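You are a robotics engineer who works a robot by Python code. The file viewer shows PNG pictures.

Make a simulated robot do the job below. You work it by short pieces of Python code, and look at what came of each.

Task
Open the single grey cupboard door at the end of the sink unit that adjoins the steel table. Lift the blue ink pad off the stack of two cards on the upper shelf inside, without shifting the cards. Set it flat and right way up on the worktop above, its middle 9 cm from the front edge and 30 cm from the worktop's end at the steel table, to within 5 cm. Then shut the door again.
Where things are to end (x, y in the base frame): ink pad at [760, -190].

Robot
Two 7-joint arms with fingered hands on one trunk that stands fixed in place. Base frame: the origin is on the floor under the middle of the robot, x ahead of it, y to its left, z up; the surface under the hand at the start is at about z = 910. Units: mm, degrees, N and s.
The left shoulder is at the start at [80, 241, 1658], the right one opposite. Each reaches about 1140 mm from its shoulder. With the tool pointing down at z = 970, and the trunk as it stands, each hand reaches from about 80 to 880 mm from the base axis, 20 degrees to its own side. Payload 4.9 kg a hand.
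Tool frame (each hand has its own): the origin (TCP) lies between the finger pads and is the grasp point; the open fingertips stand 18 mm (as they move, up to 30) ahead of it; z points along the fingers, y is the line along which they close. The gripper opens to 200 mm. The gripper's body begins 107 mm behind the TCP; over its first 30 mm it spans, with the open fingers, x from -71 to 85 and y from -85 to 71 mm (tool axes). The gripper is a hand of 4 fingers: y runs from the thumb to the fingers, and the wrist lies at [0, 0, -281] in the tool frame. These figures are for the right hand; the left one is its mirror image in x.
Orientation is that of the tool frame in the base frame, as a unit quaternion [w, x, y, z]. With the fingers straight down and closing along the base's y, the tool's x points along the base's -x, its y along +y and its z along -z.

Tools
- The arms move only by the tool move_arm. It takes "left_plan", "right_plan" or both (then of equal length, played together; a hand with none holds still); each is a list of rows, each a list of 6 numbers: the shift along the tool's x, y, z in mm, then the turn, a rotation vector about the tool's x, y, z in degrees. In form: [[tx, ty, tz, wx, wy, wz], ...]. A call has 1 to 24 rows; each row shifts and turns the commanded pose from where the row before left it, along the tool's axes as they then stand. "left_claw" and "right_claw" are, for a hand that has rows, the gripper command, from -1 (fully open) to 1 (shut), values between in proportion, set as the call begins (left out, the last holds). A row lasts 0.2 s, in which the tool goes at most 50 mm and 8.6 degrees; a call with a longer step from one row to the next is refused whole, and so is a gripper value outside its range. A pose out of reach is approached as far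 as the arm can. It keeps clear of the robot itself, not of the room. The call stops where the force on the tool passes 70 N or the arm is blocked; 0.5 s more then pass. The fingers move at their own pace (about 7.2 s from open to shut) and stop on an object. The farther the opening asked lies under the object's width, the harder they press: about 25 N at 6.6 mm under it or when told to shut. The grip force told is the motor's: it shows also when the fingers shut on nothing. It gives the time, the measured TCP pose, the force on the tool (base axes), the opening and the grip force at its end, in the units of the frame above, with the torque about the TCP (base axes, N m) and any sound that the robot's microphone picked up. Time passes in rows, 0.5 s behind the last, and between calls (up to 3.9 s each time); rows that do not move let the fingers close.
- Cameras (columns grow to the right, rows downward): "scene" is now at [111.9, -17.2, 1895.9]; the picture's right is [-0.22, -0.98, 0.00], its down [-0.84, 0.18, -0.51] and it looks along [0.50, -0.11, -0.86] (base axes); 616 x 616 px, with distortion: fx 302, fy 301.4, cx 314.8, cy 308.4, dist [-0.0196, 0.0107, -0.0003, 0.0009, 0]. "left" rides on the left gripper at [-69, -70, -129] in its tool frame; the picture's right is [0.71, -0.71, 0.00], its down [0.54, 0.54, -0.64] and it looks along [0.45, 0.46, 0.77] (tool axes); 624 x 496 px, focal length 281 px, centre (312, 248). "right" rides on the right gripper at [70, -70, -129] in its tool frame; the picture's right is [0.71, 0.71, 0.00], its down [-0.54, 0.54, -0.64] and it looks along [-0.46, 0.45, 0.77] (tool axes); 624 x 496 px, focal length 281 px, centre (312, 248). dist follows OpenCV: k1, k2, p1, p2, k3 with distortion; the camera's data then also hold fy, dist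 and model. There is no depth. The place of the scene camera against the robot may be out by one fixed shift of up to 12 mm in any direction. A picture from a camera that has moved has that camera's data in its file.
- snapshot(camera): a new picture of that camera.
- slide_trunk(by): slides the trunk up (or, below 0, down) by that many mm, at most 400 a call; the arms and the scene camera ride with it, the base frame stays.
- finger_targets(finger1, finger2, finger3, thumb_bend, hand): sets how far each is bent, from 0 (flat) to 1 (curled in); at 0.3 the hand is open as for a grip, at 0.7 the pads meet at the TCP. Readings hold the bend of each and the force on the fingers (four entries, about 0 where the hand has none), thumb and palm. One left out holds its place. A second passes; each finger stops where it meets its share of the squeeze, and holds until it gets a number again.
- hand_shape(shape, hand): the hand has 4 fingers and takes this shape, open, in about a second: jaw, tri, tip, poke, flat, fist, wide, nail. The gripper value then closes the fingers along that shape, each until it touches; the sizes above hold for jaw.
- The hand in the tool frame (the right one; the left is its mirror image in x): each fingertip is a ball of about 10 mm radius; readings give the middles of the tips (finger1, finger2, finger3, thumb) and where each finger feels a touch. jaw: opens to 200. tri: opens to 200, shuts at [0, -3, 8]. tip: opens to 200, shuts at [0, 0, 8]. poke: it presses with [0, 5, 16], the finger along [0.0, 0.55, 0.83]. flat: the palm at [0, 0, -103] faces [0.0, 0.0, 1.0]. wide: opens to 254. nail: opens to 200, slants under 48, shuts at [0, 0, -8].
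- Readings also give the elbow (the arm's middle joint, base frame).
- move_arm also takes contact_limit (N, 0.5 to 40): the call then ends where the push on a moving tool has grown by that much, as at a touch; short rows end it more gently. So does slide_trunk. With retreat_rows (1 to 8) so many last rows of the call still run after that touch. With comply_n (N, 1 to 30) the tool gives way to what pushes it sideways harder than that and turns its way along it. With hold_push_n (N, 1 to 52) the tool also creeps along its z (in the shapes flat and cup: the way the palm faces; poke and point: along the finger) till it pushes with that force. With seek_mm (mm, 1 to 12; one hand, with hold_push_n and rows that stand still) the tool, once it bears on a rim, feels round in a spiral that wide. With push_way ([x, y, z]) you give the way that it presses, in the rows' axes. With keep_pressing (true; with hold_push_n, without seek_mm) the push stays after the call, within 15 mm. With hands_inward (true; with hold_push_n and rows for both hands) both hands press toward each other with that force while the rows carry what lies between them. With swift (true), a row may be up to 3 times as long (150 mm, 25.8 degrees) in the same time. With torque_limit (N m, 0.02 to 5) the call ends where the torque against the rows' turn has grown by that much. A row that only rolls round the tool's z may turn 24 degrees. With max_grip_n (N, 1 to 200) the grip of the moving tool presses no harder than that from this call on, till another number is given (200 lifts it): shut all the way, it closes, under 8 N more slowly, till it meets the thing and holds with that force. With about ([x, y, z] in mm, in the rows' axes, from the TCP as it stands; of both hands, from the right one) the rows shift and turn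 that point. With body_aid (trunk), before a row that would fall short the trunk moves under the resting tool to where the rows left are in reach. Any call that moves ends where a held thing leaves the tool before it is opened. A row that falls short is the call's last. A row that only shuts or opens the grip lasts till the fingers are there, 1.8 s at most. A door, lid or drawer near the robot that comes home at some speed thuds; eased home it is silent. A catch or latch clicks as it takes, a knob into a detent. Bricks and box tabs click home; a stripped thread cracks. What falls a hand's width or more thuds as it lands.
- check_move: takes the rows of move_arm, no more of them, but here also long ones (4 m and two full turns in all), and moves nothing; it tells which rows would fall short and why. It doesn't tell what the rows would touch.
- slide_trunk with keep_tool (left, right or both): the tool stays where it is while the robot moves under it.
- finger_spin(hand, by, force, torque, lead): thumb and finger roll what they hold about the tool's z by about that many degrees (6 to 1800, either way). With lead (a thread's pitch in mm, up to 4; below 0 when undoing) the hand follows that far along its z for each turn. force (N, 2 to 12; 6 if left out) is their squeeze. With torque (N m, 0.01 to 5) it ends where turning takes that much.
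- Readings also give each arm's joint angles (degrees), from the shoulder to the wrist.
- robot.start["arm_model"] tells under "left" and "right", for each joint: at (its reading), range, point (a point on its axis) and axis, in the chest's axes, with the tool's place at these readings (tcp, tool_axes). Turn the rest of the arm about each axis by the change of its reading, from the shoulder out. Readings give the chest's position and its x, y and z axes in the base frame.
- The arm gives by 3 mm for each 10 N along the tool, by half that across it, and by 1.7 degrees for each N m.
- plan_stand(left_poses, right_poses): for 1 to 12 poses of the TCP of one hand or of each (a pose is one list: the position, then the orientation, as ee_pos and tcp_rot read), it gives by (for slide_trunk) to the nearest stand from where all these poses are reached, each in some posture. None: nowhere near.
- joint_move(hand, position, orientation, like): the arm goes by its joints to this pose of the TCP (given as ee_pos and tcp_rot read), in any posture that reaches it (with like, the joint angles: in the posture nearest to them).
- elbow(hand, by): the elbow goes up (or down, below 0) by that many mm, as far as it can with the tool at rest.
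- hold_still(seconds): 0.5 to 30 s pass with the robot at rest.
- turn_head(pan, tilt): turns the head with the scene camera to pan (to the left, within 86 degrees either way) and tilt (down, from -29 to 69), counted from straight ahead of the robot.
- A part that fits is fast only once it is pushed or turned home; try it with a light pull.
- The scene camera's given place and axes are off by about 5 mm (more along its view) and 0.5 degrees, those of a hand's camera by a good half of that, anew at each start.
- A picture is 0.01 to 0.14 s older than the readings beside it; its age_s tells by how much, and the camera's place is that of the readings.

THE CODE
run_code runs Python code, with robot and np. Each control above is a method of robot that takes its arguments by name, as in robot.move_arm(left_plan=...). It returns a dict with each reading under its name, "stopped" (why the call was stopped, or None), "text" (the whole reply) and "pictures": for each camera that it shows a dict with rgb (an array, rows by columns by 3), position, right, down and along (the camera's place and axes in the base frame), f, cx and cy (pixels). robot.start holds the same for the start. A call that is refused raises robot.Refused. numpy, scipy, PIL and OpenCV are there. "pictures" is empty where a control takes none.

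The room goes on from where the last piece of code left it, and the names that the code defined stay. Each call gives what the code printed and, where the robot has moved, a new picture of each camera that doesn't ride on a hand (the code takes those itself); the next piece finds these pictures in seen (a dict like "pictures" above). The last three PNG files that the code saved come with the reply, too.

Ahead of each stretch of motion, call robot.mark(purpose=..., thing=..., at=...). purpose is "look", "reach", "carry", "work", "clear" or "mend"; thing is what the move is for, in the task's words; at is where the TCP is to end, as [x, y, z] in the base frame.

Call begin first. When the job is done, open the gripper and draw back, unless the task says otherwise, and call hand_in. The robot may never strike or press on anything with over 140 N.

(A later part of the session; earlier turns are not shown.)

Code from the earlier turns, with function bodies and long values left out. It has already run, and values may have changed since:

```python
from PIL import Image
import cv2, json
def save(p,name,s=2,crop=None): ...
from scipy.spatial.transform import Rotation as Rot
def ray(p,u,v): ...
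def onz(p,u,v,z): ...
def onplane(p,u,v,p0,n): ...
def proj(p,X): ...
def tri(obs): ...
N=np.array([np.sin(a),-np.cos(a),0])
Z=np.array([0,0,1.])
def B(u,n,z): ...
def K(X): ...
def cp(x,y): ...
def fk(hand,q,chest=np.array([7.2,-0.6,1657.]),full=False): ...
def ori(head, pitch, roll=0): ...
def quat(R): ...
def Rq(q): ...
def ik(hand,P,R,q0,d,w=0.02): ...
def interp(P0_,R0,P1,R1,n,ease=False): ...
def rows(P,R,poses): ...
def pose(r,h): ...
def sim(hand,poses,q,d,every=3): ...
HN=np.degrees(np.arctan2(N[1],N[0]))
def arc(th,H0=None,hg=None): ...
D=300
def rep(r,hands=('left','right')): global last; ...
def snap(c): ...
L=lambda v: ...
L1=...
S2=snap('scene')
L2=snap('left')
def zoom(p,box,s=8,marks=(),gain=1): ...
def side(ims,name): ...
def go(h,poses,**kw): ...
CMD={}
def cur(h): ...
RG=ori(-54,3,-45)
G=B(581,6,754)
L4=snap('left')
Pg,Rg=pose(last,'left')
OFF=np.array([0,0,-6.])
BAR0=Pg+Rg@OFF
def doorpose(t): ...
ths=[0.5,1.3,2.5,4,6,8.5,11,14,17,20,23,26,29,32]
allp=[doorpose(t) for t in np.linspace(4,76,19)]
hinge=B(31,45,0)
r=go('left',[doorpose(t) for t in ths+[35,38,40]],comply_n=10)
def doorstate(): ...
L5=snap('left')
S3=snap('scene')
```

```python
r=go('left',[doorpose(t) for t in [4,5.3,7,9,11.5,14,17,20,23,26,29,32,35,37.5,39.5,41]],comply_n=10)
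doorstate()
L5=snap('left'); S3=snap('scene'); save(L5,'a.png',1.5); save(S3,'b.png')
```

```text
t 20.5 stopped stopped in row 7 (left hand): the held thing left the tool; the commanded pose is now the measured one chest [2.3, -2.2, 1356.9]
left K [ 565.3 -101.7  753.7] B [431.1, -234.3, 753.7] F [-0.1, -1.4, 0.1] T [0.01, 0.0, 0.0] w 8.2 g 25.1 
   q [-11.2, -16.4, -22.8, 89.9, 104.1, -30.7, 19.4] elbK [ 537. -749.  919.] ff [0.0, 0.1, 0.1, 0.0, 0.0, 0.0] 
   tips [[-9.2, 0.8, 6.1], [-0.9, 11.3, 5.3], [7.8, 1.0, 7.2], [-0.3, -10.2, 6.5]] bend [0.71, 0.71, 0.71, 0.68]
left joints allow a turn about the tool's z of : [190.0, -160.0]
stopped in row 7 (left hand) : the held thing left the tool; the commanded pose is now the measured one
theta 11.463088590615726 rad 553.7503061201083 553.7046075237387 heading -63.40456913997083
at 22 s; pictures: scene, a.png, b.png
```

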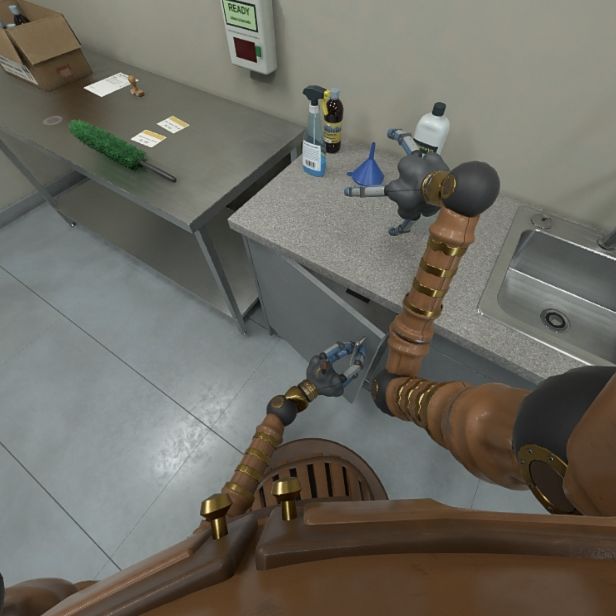

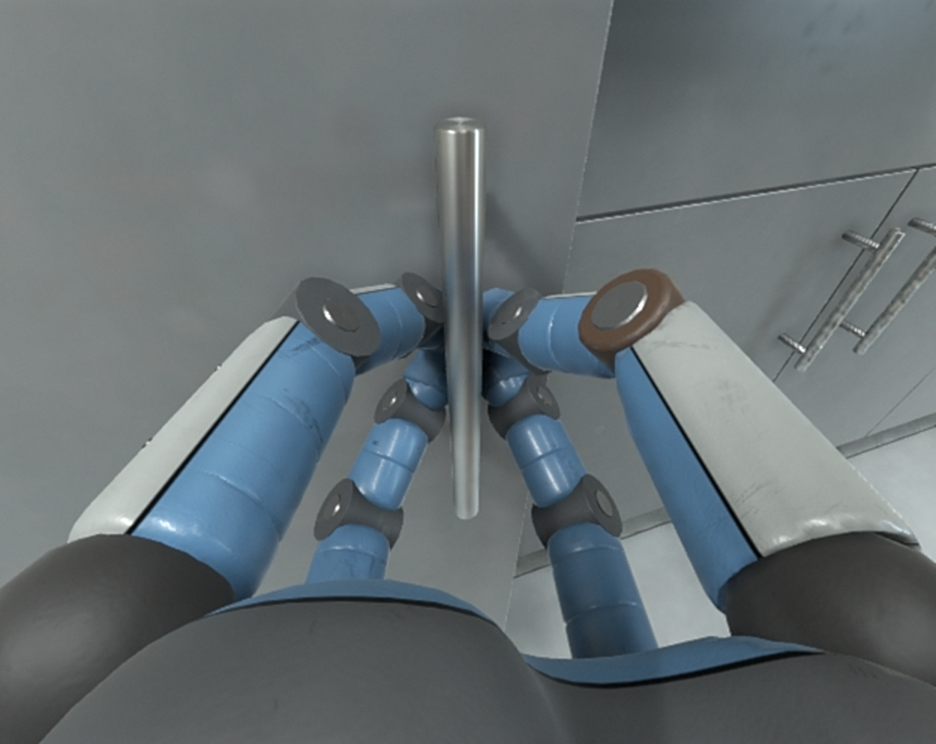

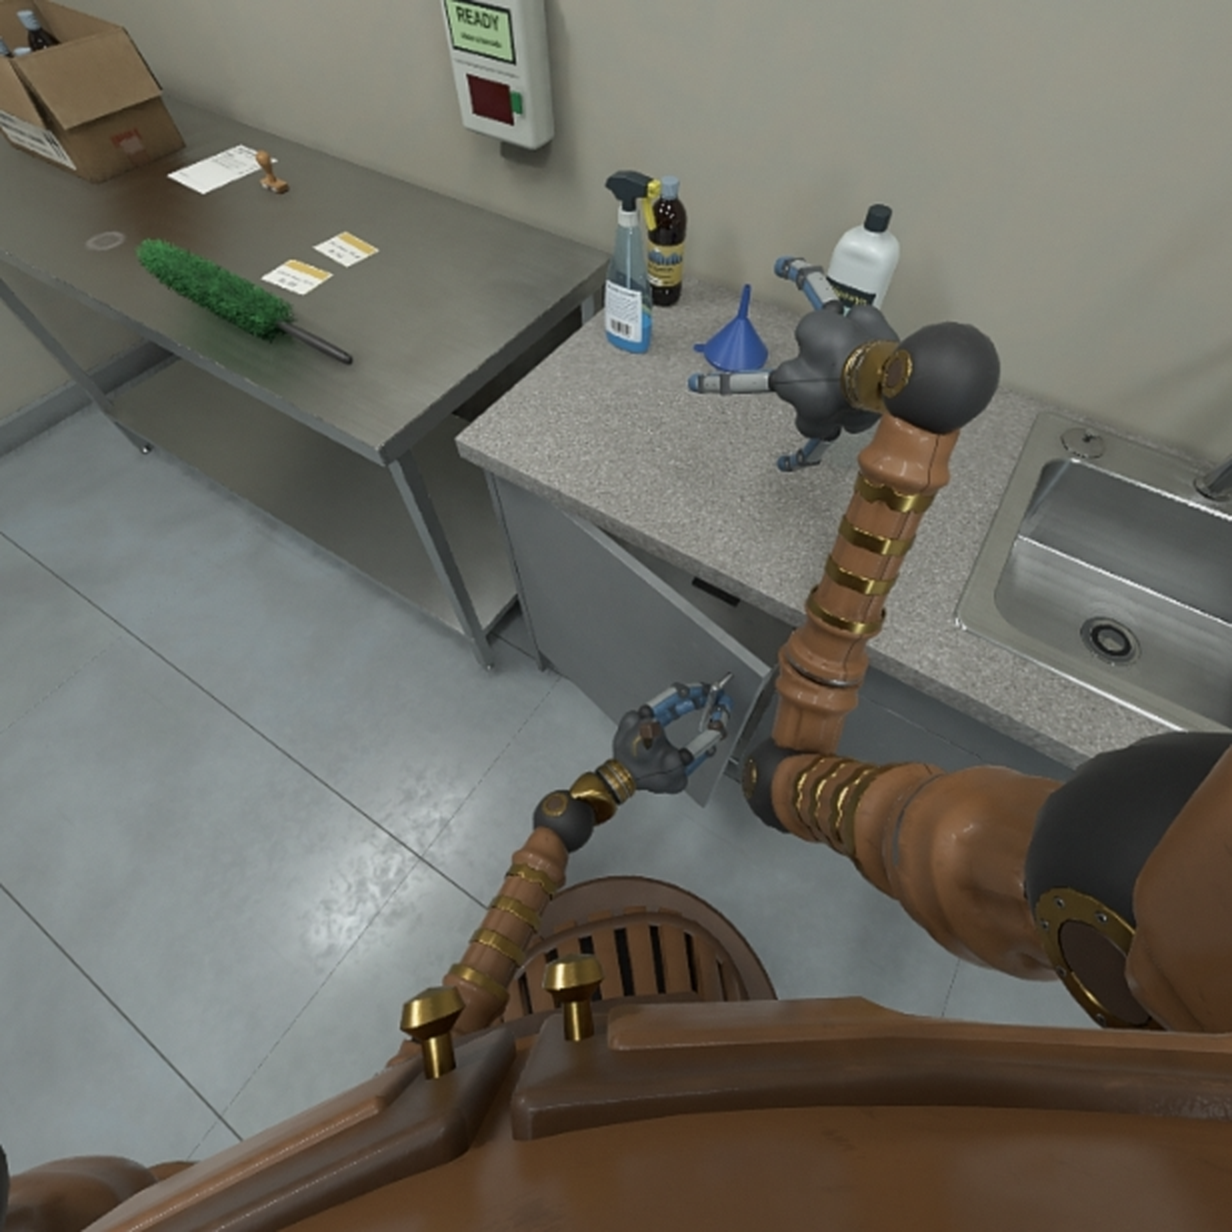

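```python
r=go('left',[doorpose(t) for t in [12.5,14,16,18.5,21.5,25,28.5,32,35.5,39,42.5,46,49.5,53,56.5,60,63,66,68.5,70.5,72.3,73.6,74.5,75]],comply_n=10,left_claw=0.87)
doorstate()
L5=snap('left'); S3=snap('scene'); save(L5,'a.png',1.5); save(S3,'b.png')
```

```text
t 29.3 stopped None chest [4.1, 1.4, 1356.0]
left K [ 132.6 -457.3  756. ] B [482.7, 323.4, 756.0] F [0.3, 0.0, 1.0] T [-0.02, -0.03, -0.01] w 12.4 g 0.1 
   q [-87.3, -23.1, 102.7, 62.7, 104.9, -105.3, 22.9] elbK [ 317. -795.  949.] ff [0.0, 0.0, 0.0, 0.0, 0.0, 0.0] 
   tips [[-16.2, -0.3, 8.3], [-0.2, 16.5, 7.8], [17.2, -0.2, 9.3], [0.5, -15.1, 8.0]] bend [0.68, 0.68, 0.67, 0.67]
left joints allow a turn about the tool's z of : [190.0, -150.0]
theta 74.56178340661661 rad 516.3929664850917 553.7046075237387 heading -82.3810366717874
at 29 s; pictures: scene, a.png, b.png
```

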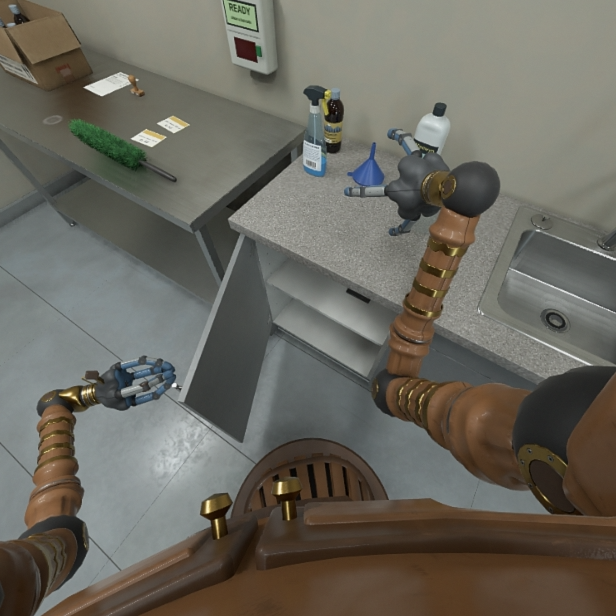

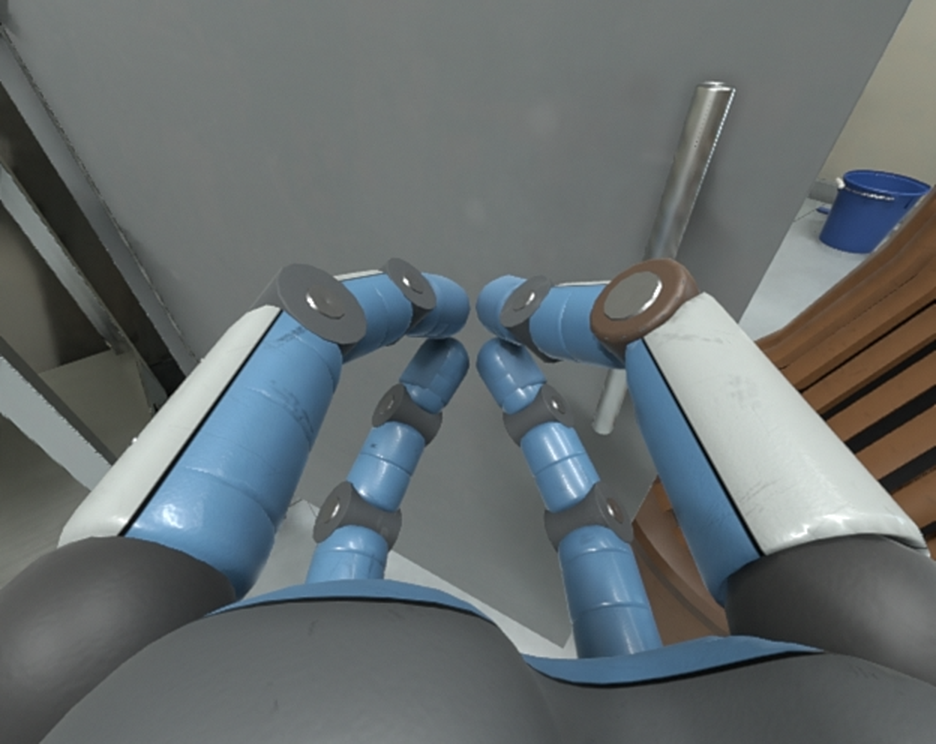

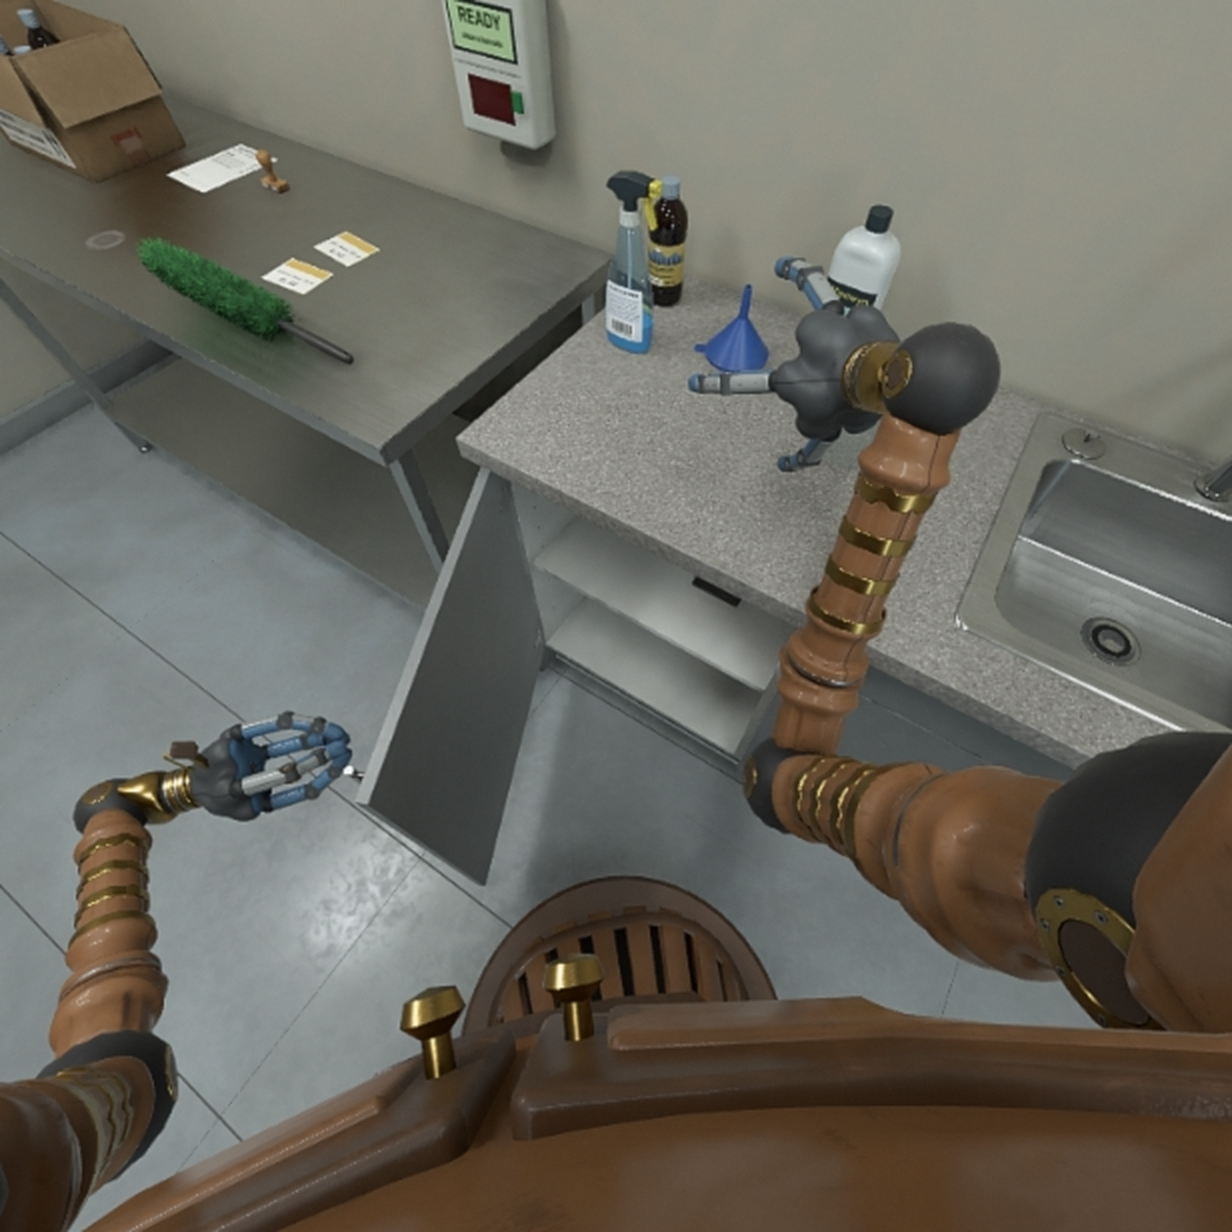

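```python
print(r['text'][-600:])
for uv in [(535,566),(760,691),(546,645),(735,755),(693,582),(735,605)]:
    print(uv,[K(onplane(S3,uv[0]/2-.5,uv[1]/2-.5,B(0,n,0),N)).round() for n in (50,70,90,120,160)])
print([K(onz(S3,u/2-.5,v/2-.5,z)).round() for u,v,z in [(357,801,872),(368,805,872),(483,467,872),(349,771,836),(483,883,165)]])
zoom(S3,(240,220,410,400),6,gain=1.5).save('a.png')
```

```text
t_width: 199.6
right_grasp_force: 0.1
right_shape: jaw
right_bend: [0.3, 0.3, 0.3, 0.3]
right_finger forces: [0.0, 0.1, 0.0, 0.0, 0.1, 0.1]
right_fingertips: [[108.7, 0.8, 8.8], [0.2, 108.4, 7.5], [-109.3, 0.2, 8.0], [0.6, -110.2, 7.9]]
right_joint angles: [-5.2, 17.3, 23.1, 138.2, 10.1, -100.9, -103.4]
right_elbow: [252.1, -242.5, 942.7]
left joints allow a turn about the tool's z of: [190.0, -150.0]
trunk travel left (down, up): [-375.0, 465.0]
chest position: [4.1, 1.4, 1356.0]
chest axes: [[1.0, -0.0001, -0.0028], [0.0001, 1.0, -0.0009], [0.0028, 0.0009, 1.0]]
head pan, tilt: [-12.4, 58.8]
(535, 566) [array([ 58.,  50., 547.]), array([ 37.,  70., 508.]), array([ 15.,  90., 468.]), array([-17., 120., 410.]), array([-61., 160., 331.])]
(760, 691) [array([593.,  50., 534.]), array([591.,  70., 494.]), array([590.,  90., 455.]), array([587., 120., 395.]), array([584., 160., 316.])]
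(546, 645) [array([ 31.,  50., 165.]), array([  9.,  70., 112.]), array([-14.,  90.,  58.]), array([-48., 120., -22.]), array([ -93.,  160., -129.])]
(735, 755) [array([601.,  50., 164.]), array([600.,  70., 111.]), array([599.,  90.,  57.]), array([597., 120., -23.]), array([ 594.,  160., -130.])]
(693, 582) [array([422.,  50., 770.]), array([414.,  70., 739.]), array([406.,  90., 708.]), array([394., 120., 662.]), array([378., 160., 600.])]
(735, 605) [array([501.,  50., 765.]), array([496.,  70., 734.]), array([491.,  90., 703.]), array([483., 120., 656.]), array([473., 160., 594.])]
[array([ 266., -505.,  872.]), array([ 280., -501.,  872.]), array([ 43.,  -0., 872.]), array([ 211., -484.,  836.]), array([ 267., -504.,  165.])]
at 29 s; pictures: a.png
```

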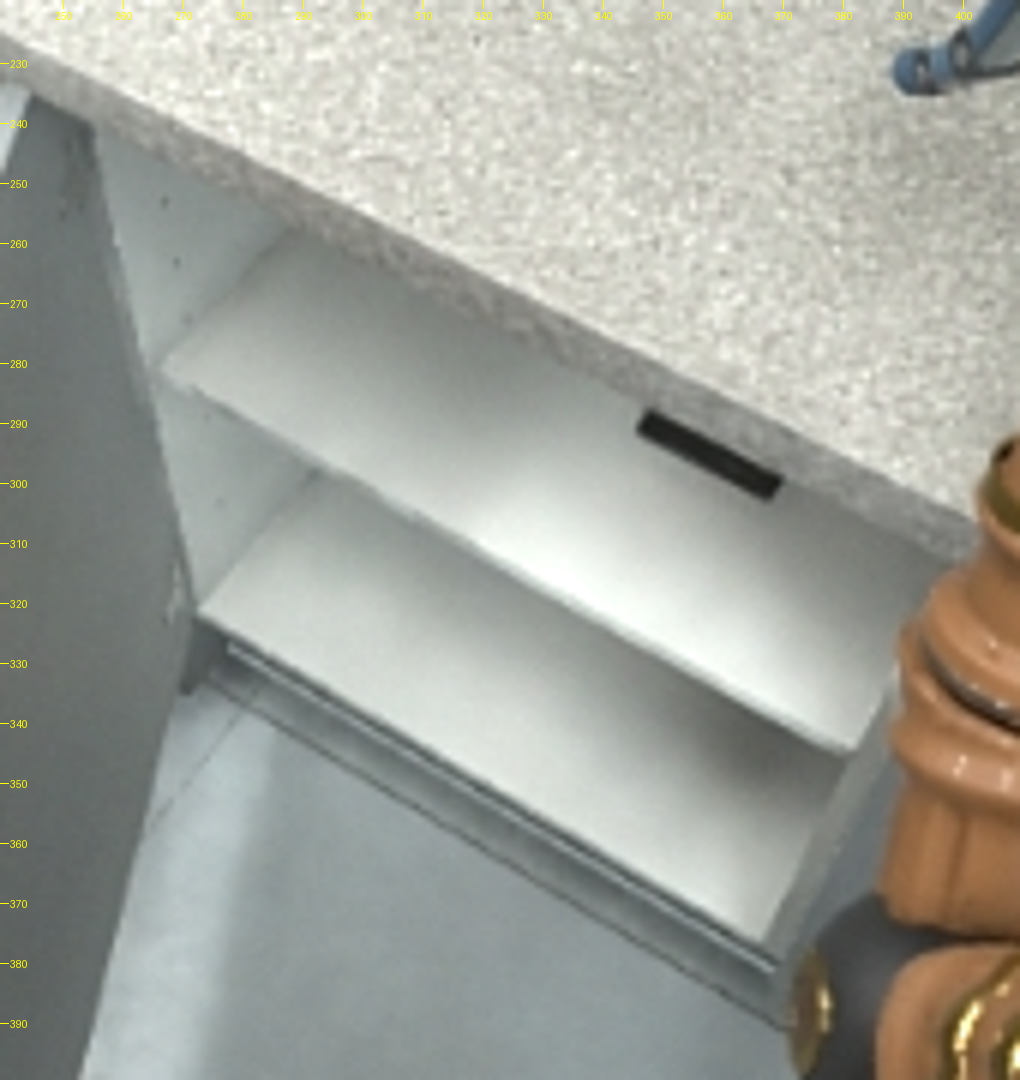

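```python
from scipy.interpolate import PchipInterpolator
def path(keys,n,R0=None):
    # keys: (u,n,z,heading,pitch,roll)
    k=np.array(keys,float); d=np.r_[0,np.cumsum(np.linalg.norm(np.diff(k*[1,1,1,3,3,3],axis=0),axis=1))]
    f=PchipInterpolator(d/d[-1],k); out=[]
    for i in range(1,n+1):
        t=i/n; t=0.5*t+0.5*(3*t*t-2*t**3); v=f(t); out.append((B(*v[:3]),ori(*v[3:])))
    return out
def key(h):
    P,R=cur(h); z=R[:,2]; hd=np.degrees(np.arctan2(z[1],z[0])); p=np.degrees(np.arcsin(-z[2])); ro=Rot.from_matrix(ori(hd,p).T@R).as_rotvec(degrees=True)[2]
    return tuple(K(P))+(hd,p,ro)
print(key('right'))
PP=path([key('right'),(410,0,1085,-12,30,0),(385,-105,1020,-28,30,0),(390,-110,930,-40,33,0)],18)
q=sim('right',PP,last['right_joint angles'],300,2)
for p,r_ in PP[1::2]: print(K(p).round(),[K(p+r_@np.array(t)).round() for t in [(110,0,8),(-110,0,8),(0,-110,8),(0,110,8)]])
print(robot.check_move(right_plan=rows(*cur('right'),PP))['text'])
q=sim('right',path([(390,-110,680,-40,33,0),(405,150,620,-45,40,0),(410,280,535,-45,48,0)],12),q,550,2)
```

```text
(np.float64(468.1301774007445), np.float64(152.19522662274096), np.float64(1133.0), np.float64(0.0), np.float64(34.616263970221596), np.float64(0.0))
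1 [ -8.  14.  21. 141.   6. -98. -99.] err 0.0 elb [ 225. -234.  932.] [ 710. -248.  932.] wr [ 435. -311. 1282.]
3 [-13.   9.  18. 144.  -1. -94. -93.] err 0.0 elb [ 188. -229.  921.] [ 733. -278.  921.] wr [ 416. -263. 1266.]
5 [-19.   4.  13. 146. -12. -90. -84.] err 0.0 elb [ 148. -228.  913.] [ 760. -308.  913.] wr [ 395. -206. 1246.]
7 [-25.  -0.   7. 145. -26. -89. -73.] err 0.0 elb [ 118. -229.  910.] [ 781. -328.  910.] wr [ 374. -144. 1225.]
9 [-32.  -2.  -0. 143. -42. -92. -61.] err 0.0 elb [ 104. -226.  909.] [ 790. -340.  909.] wr [ 352.  -71. 1202.]
11 [-37.  -1.  -5. 137. -54. -97. -49.] err 0.0 elb [ 102. -220.  909.] [ 786. -346.  909.] wr [ 340.   -6. 1174.]
13 [-38.  -1.  -7. 131. -58. -99. -41.] err 0.0 elb [ 102. -218.  909.] [ 785. -347.  909.] wr [ 347.   23. 1142.]
15 [ -38.   -1.   -7.  126.  -59. -101.  -34.] err 0.0 elb [ 102. -218.  909.] [ 785. -347.  909.] wr [ 359.   40. 1109.]
17 [ -38.   -1.   -7.  122.  -59. -102.  -29.] err 0.0 elb [ 101. -218.  909.] [ 786. -347.  909.] wr [ 368.   47. 1083.]
[ 456.  125. 1128.] [array([ 493.,   86., 1031.]), array([ 410.,  174., 1215.]), array([ 532.,  205., 1123.]), array([ 372.,   54., 1123.])]
[ 441.   88. 1118.] [array([ 474.,   49., 1020.]), array([ 398.,  137., 1207.]), array([ 519.,  165., 1114.]), array([ 353.,   21., 1114.])]
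[ 424.   45. 1103.] [array([ 454.,    6., 1004.]), array([ 386.,   95., 1194.]), array([ 508.,  117., 1099.]), array([ 333.,  -16., 1099.])]
[ 410.   -1. 1085.] [array([436., -41., 985.]), array([ 376.,   51., 1176.]), array([ 499.,   64., 1081.]), array([ 313.,  -54., 1081.])]
[ 396.  -55. 1062.] [array([417., -98., 963.]), array([ 368.,    0., 1153.]), array([ 491.,    0., 1058.]), array([ 294.,  -98., 1058.])]
[ 386.  -98. 1034.] [array([ 402., -143.,  935.]), array([ 365.,  -40., 1125.]), array([ 487.,  -55., 1030.]), array([ 280., -128., 1030.])]
[ 385. -107. 1000.] [array([ 396., -155.,  901.]), array([ 371.,  -46., 1091.]), array([490., -75., 996.]), array([ 277., -126.,  996.])]
[ 387. -109.  962.] [array([ 394., -160.,  864.]), array([ 377.,  -46., 1051.]), array([495., -87., 957.]), array([ 277., -119.,  957.])]
[ 390. -110.  930.] [array([ 394., -163.,  833.]), array([ 385.,  -44., 1018.]), array([499., -94., 926.]), array([ 280., -112.,  926.])]
every row is in reach
right fingertips at the last pose, as now bent (base frame): [[508.0, -71.0, 834.0], [623.0, -26.0, 925.0], [599.0, -148.0, 1016.0], [482.0, -194.0, 925.0]]
1 [-34.  -1.  -3. 121. -56. -98. -31.] err 0.0 elb [ 109. -218.  660.] [ 780. -342.  660.] wr [409.  11. 832.]
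3 [-29.   2.   2. 117. -50. -92. -34.] err 0.0 elb [ 128. -216.  661.] [ 766. -330.  661.] wr [467. -43. 825.]
5 [-23.   5.   7. 111. -44. -86. -38.] err 0.0 elb [ 158. -213.  666.] [ 742. -311.  666.] wr [ 532. -105.  811.]
7 [-18.  10.  11. 102. -39. -79. -43.] err 0.0 elb [ 197. -212.  674.] [ 714. -284.  674.] wr [ 592. -168.  793.]
9 [-13.  15.  14.  92. -34. -73. -47.] err 0.0 elb [ 236. -215.  687.] [ 688. -254.  687.] wr [ 643. -223.  766.]
11 [-10.  20.  15.  83. -32. -69. -49.] err 0.0 elb [ 268. -220.  700.] [ 670. -228.  700.] wr [ 679. -260.  744.]
at 29 s; pictures: scene
```

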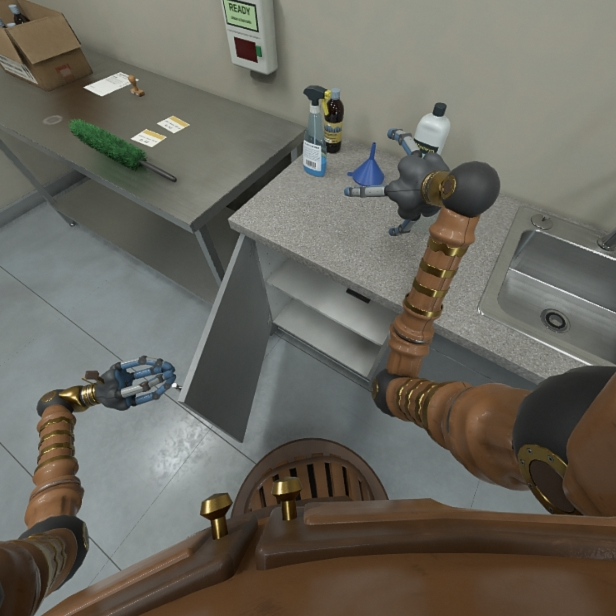

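```python
robot.mark(purpose='reach',thing='blue ink pad',at=L(B(390,-110,680)))
r=go('right',PP,right_claw=-0.3)
R1=snap('right'); S4=snap('scene')
if not r['stopped']:
    r=robot.slide_trunk(by=-250); rep(r); CMD.clear()
    R2=snap('right'); S5=snap('scene')
    save(R1,'a.png'); save(R2,'b.png'); save(S5,'c.png')
```

```text
t 33.3 stopped None chest [3.5, 3.0, 1358.4]
right K [ 390.3 -112.1  928.6] B [546.8, -102.6, 928.6] F [-1.0, -0.6, 0.6] T [-0.01, -0.06, 0.0] w 130.2 g 0.0 
   q [-36.5, -1.9, -8.5, 122.3, -59.0, -101.9, -28.4] elbK [ 790. -348.  911.] ff [0.1, 0.0, 0.0, 0.0, 0.0, 0.0] 
   tips [[75.6, 0.2, 7.6], [-0.4, 75.1, 7.8], [-74.7, 0.1, 7.7], [0.1, -75.4, 7.8]] bend [0.44, 0.44, 0.44, 0.44]
right joints allow a turn about the tool's z of : [200.0, -140.0]
t 37.0 stopped None chest [2.7, 2.3, 1108.8]
left K [ 132.5 -457.4  505.8] B [482.7, 323.6, 505.8] F [0.2, 0.2, 0.0] T [0.0, -0.02, -0.01] w 12.4 g 0.1 
   q [-87.4, -23.1, 102.6, 62.8, 105.0, -105.0, 23.0] elbK [ 319. -794.  700.] ff [0.0, 0.0, 0.0, 0.0, 0.0, 0.1] 
   tips [[-16.2, -0.3, 8.3], [-0.2, 16.5, 7.8], [17.2, -0.2, 9.3], [0.5, -15.1, 8.0]] bend [0.68, 0.68, 0.67, 0.67]
right K [ 391.7 -111.9  680.7] B [546.0, -103.7, 680.7] F [1.2, 0.1, -0.5] T [0.02, 0.01, 0.0] w 130.2 g 0.0 
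   q [-37.0, -1.7, -8.0, 122.3, -58.9, -102.3, -28.7] elbK [ 788. -346.  660.] ff [0.0, 0.0, 0.0, 0.0, 0.0, 0.0] 
   tips [[75.6, 0.2, 7.6], [-0.4, 75.1, 7.8], [-74.7, 0.1, 7.7], [0.1, -75.4, 7.8]] bend [0.44, 0.44, 0.44, 0.44]
at 37 s; pictures: scene, a.png, b.png, c.png
```

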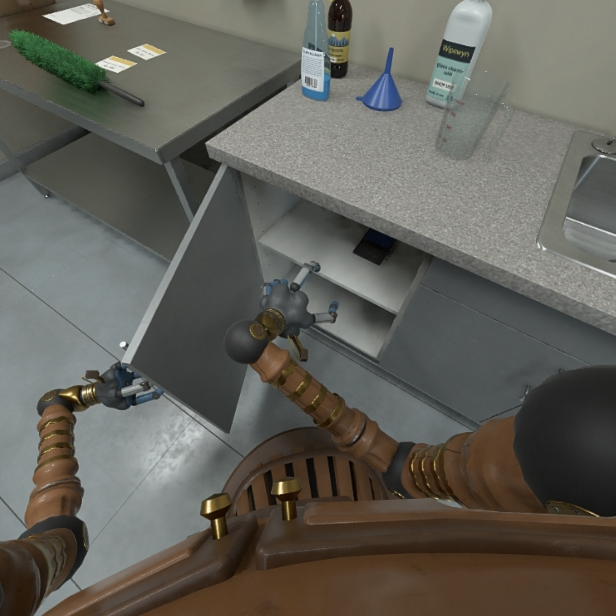

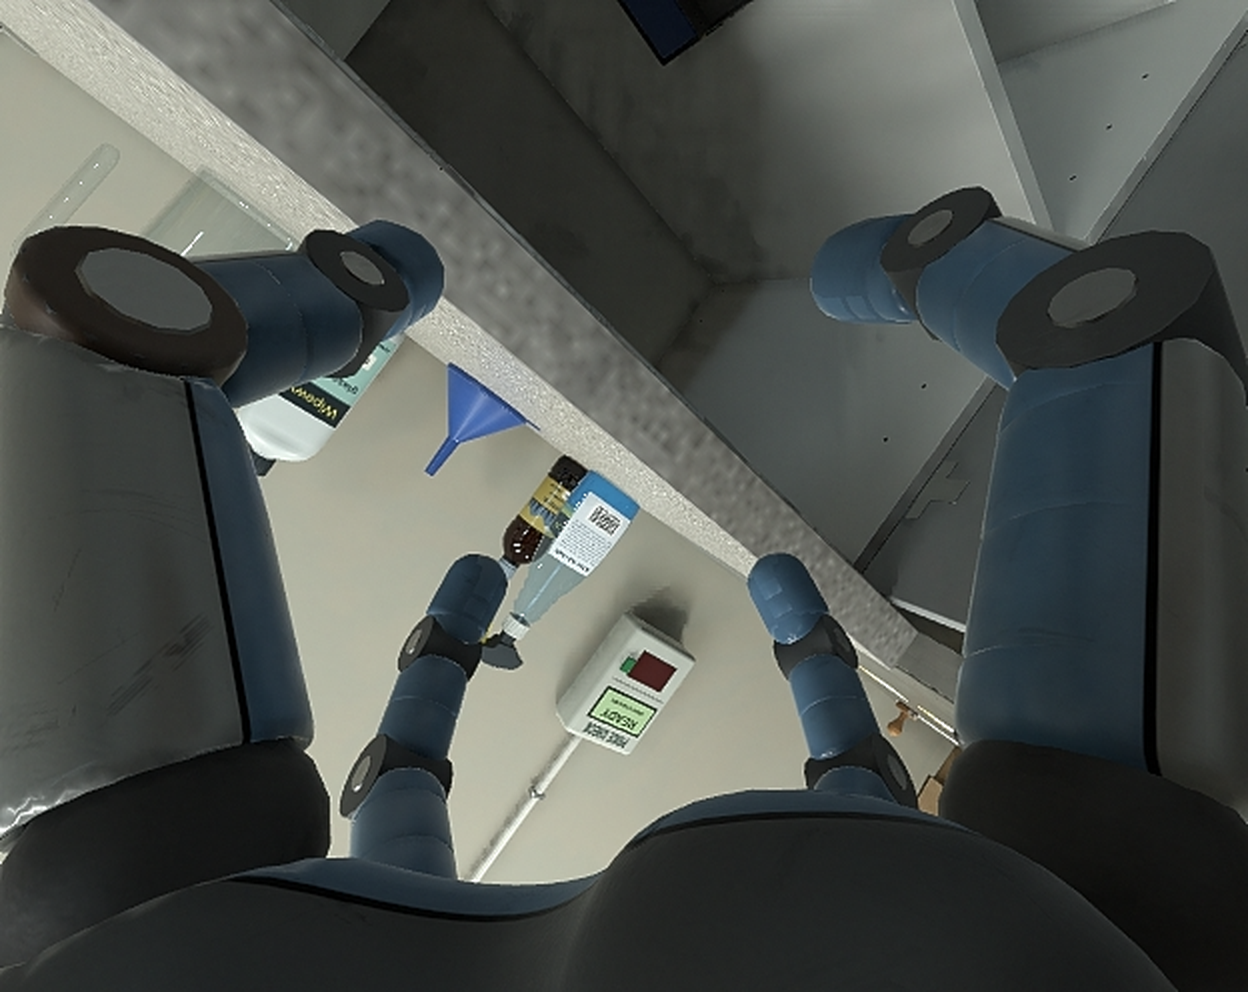

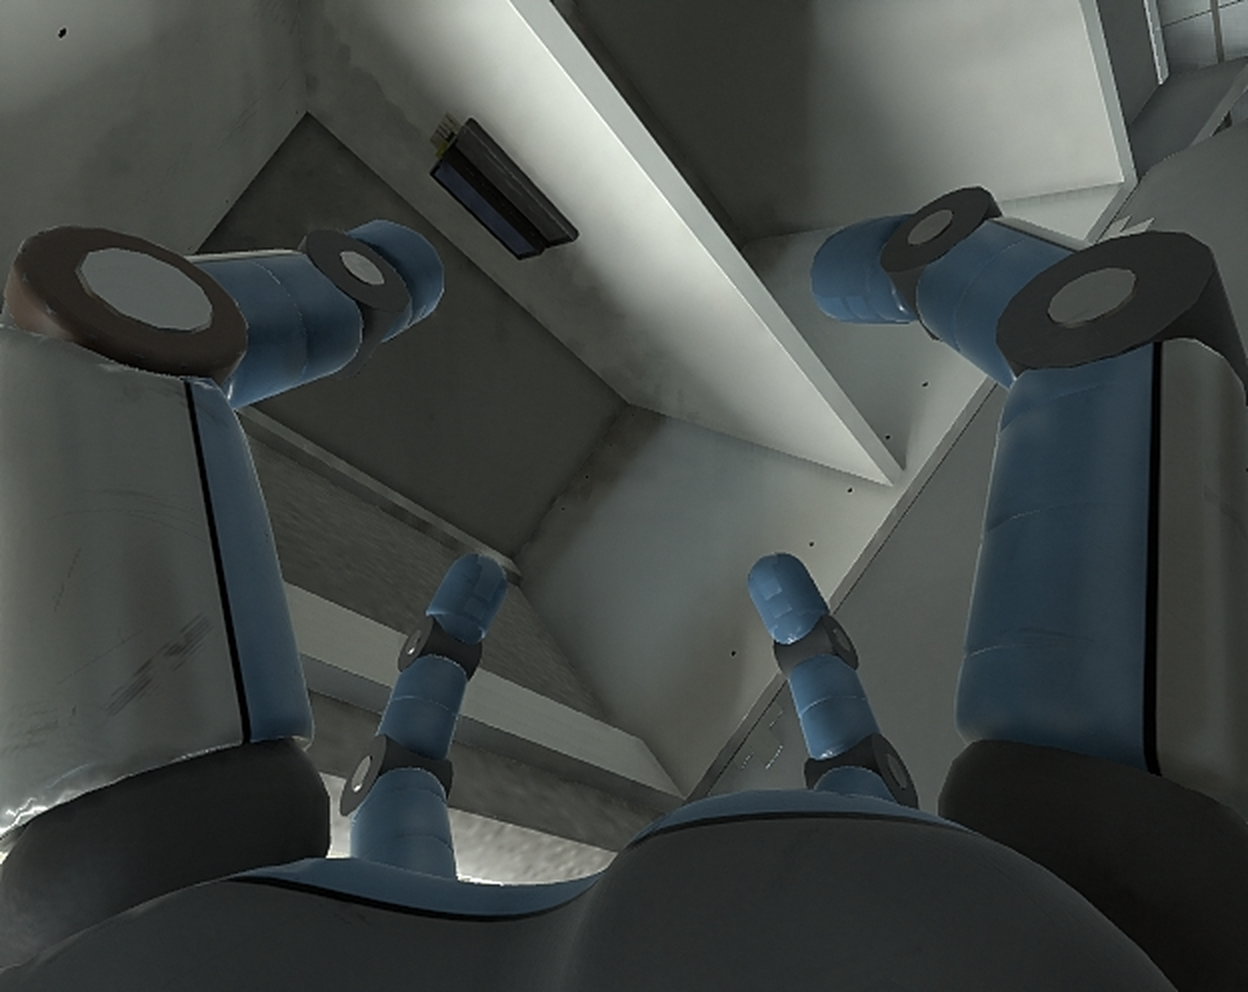

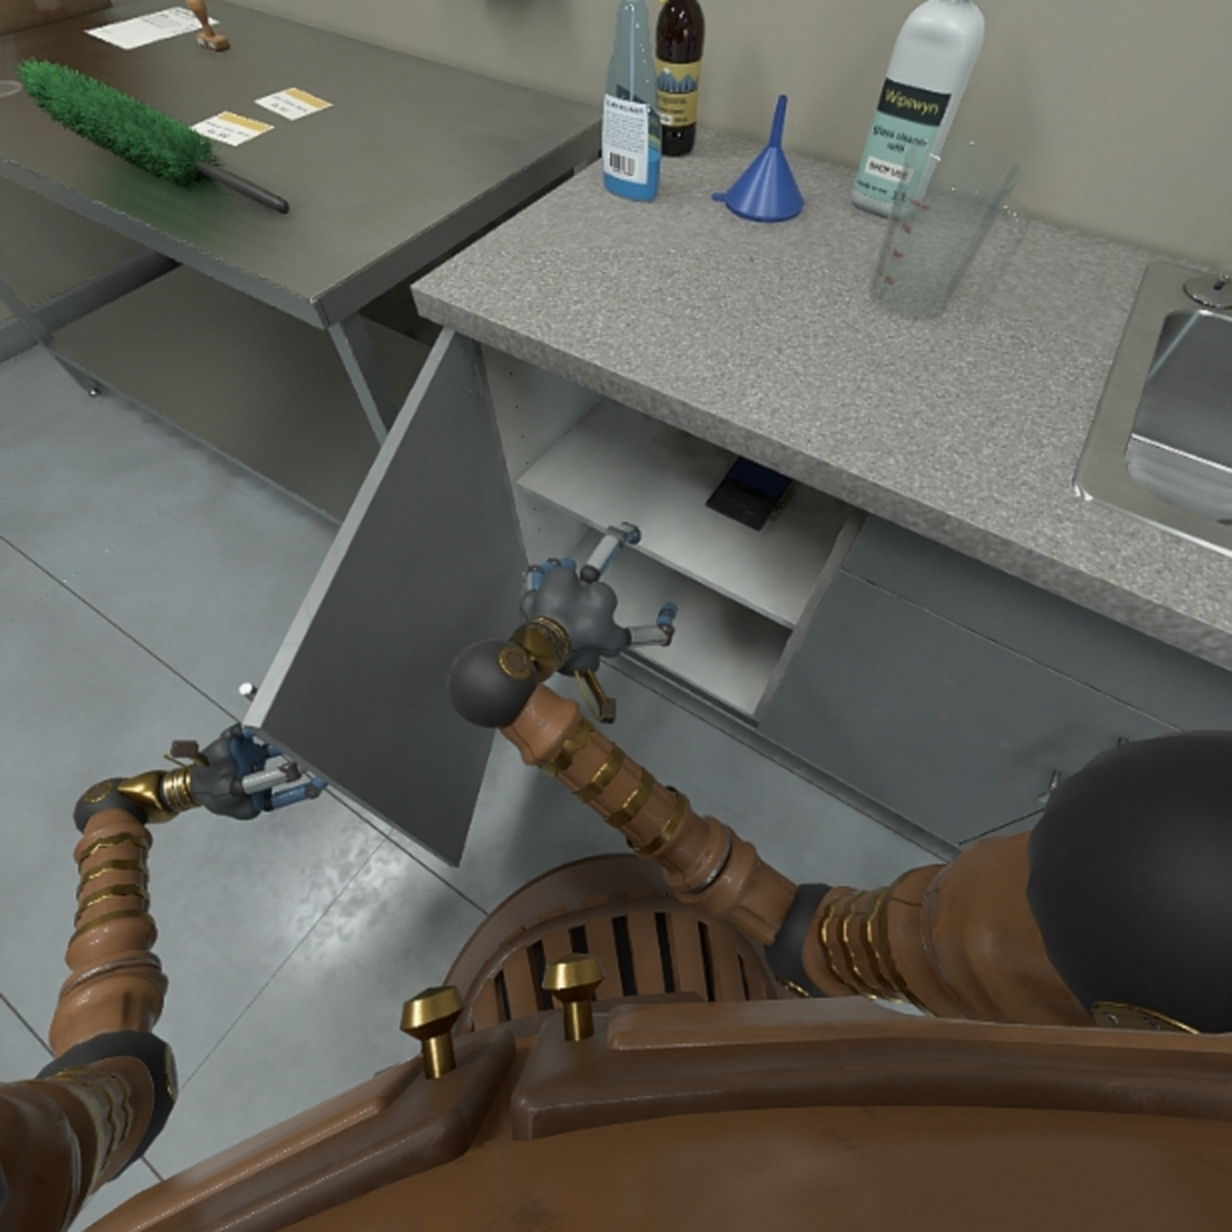

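```python
def avg(c,n=5):
    ps=[snap(c) for _ in range(n)]; p=dict(ps[-1]); p['rgb']=np.mean([q['rgb'] for q in ps],0); return p
def gam(p,g=0.5):
    q=dict(p); q['rgb']=255*(np.array(p['rgb'],float)/255)**g; return q
def virt(p,target,f=1500,W=1000,H=700,g=0.5):
    al=np.array(target)-p['position']; al/=np.linalg.norm(al); ri=np.cross(al,Z); ri/=np.linalg.norm(ri); dn=np.cross(al,ri)
    uu,vv=np.meshgrid(np.arange(W),np.arange(H)); d=((uu-W/2)/f)[...,None]*ri+((vv-H/2)/f)[...,None]*dn+al
    m=proj(p,d+p['position']).astype(np.float32)
    im=cv2.remap(gam(p,g)['rgb'].astype(np.float32),m[0],m[1],cv2.INTER_CUBIC)
    return dict(rgb=np.clip(im,0,255).astype(np.uint8),position=p['position'],right=ri,down=dn,along=al,f=f,cx=W/2,cy=H/2)
R2=avg('right'); S5=avg('scene')
T=B(420,280,530)
VR2=virt(R2,T,3000); VS5=virt(S5,T,4000); VR1=virt(R1,T,3000)
save(VR2,'a.png',1); save(VS5,'b.png',1); save(VR1,'c.png',1)
```

```text
at 37 s; pictures: a.png, b.png, c.png
```

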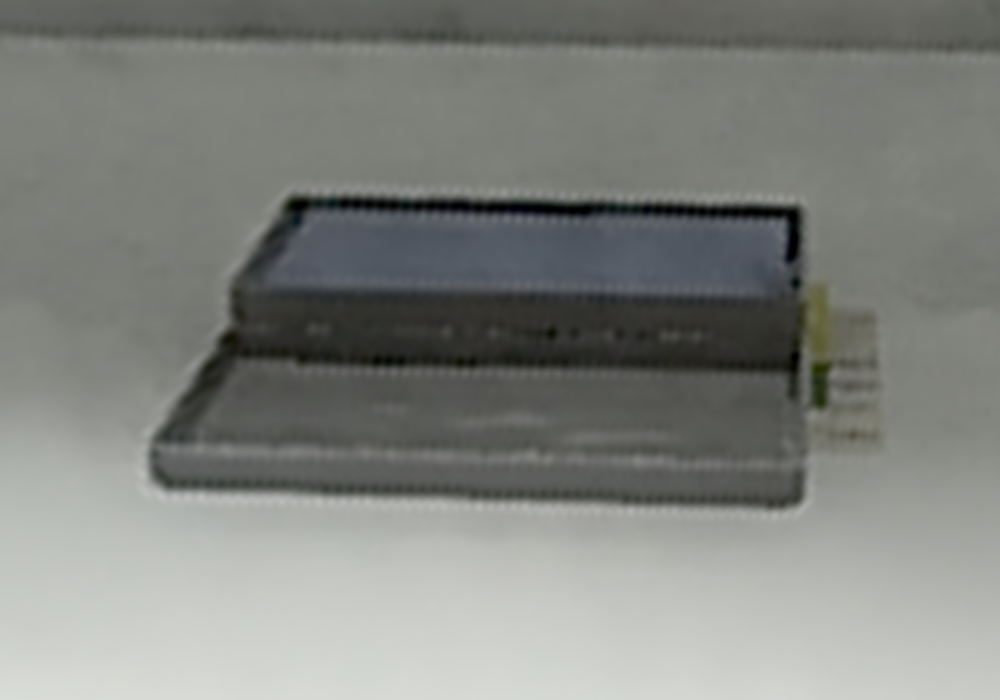

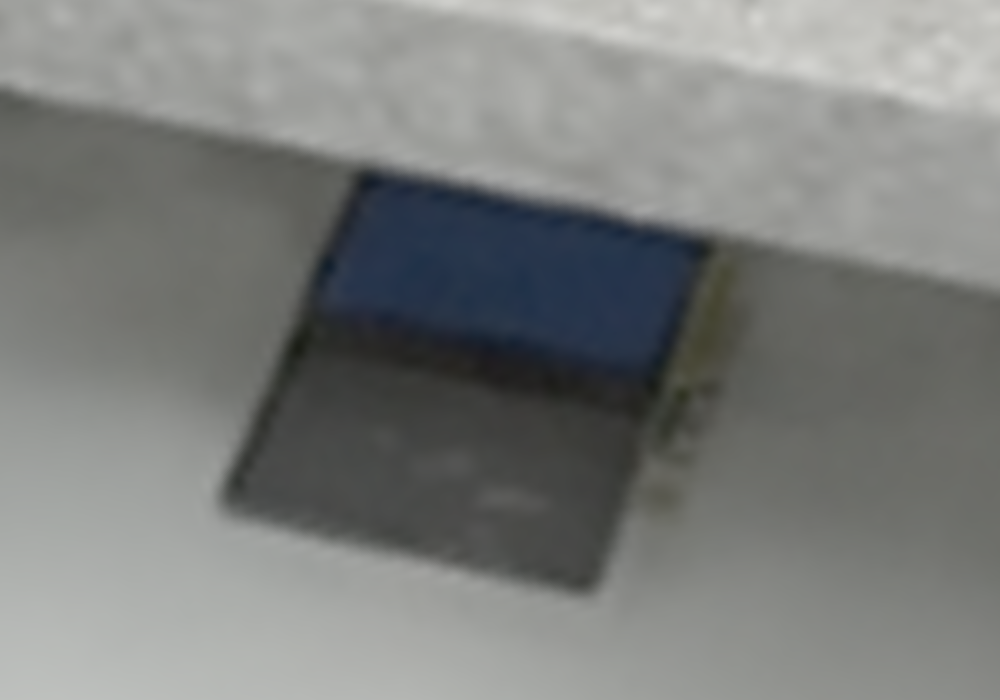

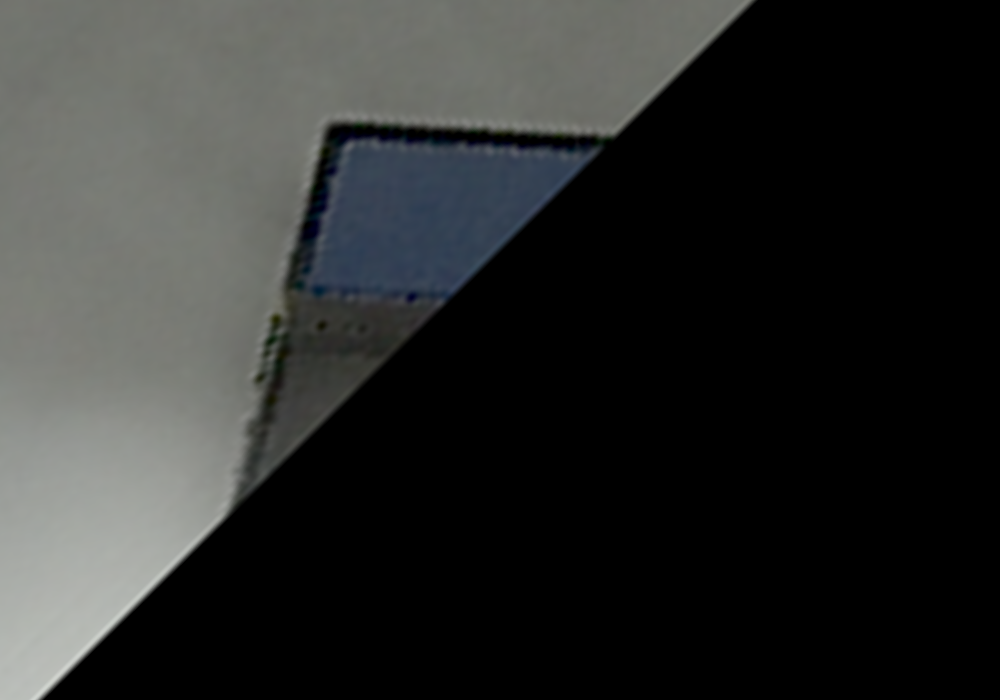

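```python
for nm,o in dict(BL=[(VR2,288,197),(VR1,328,122)],FL=[(VR2,231,287),(VR1,286,300)],blueBL=[(VR2,308,211),(VR1,347,142)],
   lidFL=[(VR2,151,444),(VS5,220,497)],lidFR=[(VR2,805,462),(VS5,597,585)],FRs=[(VR2,803,300),(VS5,662,392)],FLs=[(VR2,231,287),(VS5,303,318)]).items():
    X,e=tri(o); print(nm,K(X),np.round(e,1))
h=lambda u,v:(u/2-.5,v/2-.5)
for nm,o in dict(shelfBL=[(R2,*h(629,403)),(R1,*h(714,284))],shelfFL=[(R2,*h(890,484)),(S5,*h(517,482))],hole1=[(R2,*h(888,437)),(R1,*h(1073,178))],hole2=[(R2,*h(925,384)),(R1,*h(1109,127))],hole3=[(R2,*h(733,653)),(R1,*h(885,439))]).items():
    X,e=tri(o); print(nm,K(X),np.round(e,1))
for z in (525,530,535,540):
    print(z,[K(onz(VR2,*uv,z)).round(1)[:2] for uv in [(288,197),(802,205),(231,287),(803,300)]])
print('rail',[K(onplane(R2,*h(*uv),B(0,58,0),N)).round() for uv in [(300,655),(680,795),(560,758)]])
```

```text
BL [369.427 353.284 539.773] [1.3 1.3]
FL [371.026 278.724 541.217] [1.1 1.1]
blueBL [374.794 346.958 538.493] [1.4 1.4]
lidFL [368.029 197.264 538.579] [3.8 3.8]
lidFR [473.927 191.627 541.18 ] [2.4 2.4]
FRs [473.921 259.369 547.667] [1.7 1.7]
FLs [370.481 261.227 546.643] [2.8 2.8]
shelfBL [ 45.177 613.096 519.703] [2.3 2.3]
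shelfFL [ 36.736  80.158 515.66 ] [6.1 6.1]
hole1 [135.256  38.474 519.075] [0.8 0.8]
hole2 [135.637  38.892 468.525] [0.6 0.6]
hole3 [ 47.139 113.795 729.025] [1.1 1.1]
525 [array([358.2, 411.2]), array([475.8, 415.2]), array([359., 335.]), array([476.2, 336.7])]
530 [array([361.6, 391.5]), array([475.7, 395.4]), array([362.4, 317.6]), array([476. , 319.2])]
535 [array([365. , 371.8]), array([475.6, 375.6]), array([365.7, 300.1]), array([475.9, 301.8])]
540 [array([368.3, 352.1]), array([475.5, 355.8]), array([369.1, 282.7]), array([475.8, 284.3])]
rail [array([386.,  58., 852.]), array([ 61.,  58., 847.]), array([194.,  58., 854.])]
at 37 s; pictures: none, as the robot has not moved
```

```python
PP=path([key('right'),(410,60,660,-43,39,0),(423,215,622,HN+1,46,0)],14)
q=sim('right',PP,last['right_joint angles'],550,7)
robot.mark(purpose='reach',thing='blue ink pad',at=L(B(423,295,542)))
r=go('right',PP)
R3=avg('right'); S6=avg('scene')
VR3=virt(R3,T,1400)
save(VR3,'a.png',1); Image.fromarray(gam(R3,0.7)['rgb'].astype(np.uint8)).resize((1248,992),Image.BICUBIC).save('b.png')
```

```text
6 [-25.   3.   4. 118. -45. -91. -39.] err 0.0 elb [ 139. -217.  663.] [ 759. -322.  663.] wr [491. -83. 837.]
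13 [-13.  14.  13. 102. -32. -81. -52.] err 0.0 elb [ 225. -217.  683.] [ 698. -260.  683.] wr [ 615. -221.  824.]
t 40.2 stopped None chest [3.5, 0.8, 1108.0]
right K [423.8 215.7 621. ] B [756.2, -357.0, 621.0] F [-0.2, 0.4, 0.6] T [0.0, -0.02, 0.02] w 130.2 g 0.0 
   q [-12.4, 13.6, 12.3, 102.4, -31.8, -81.4, -51.6] elbK [ 700. -260.  683.] ff [0.1, 0.0, 0.0, 0.0, 0.0, 0.0] 
   tips [[75.6, 0.2, 7.6], [-0.4, 75.1, 7.8], [-74.7, 0.1, 7.7], [0.1, -75.4, 7.8]] bend [0.44, 0.44, 0.44, 0.44]
right joints allow a turn about the tool's z of : [230.0, -120.0]
at 40 s; pictures: scene, a.png, b.png
```

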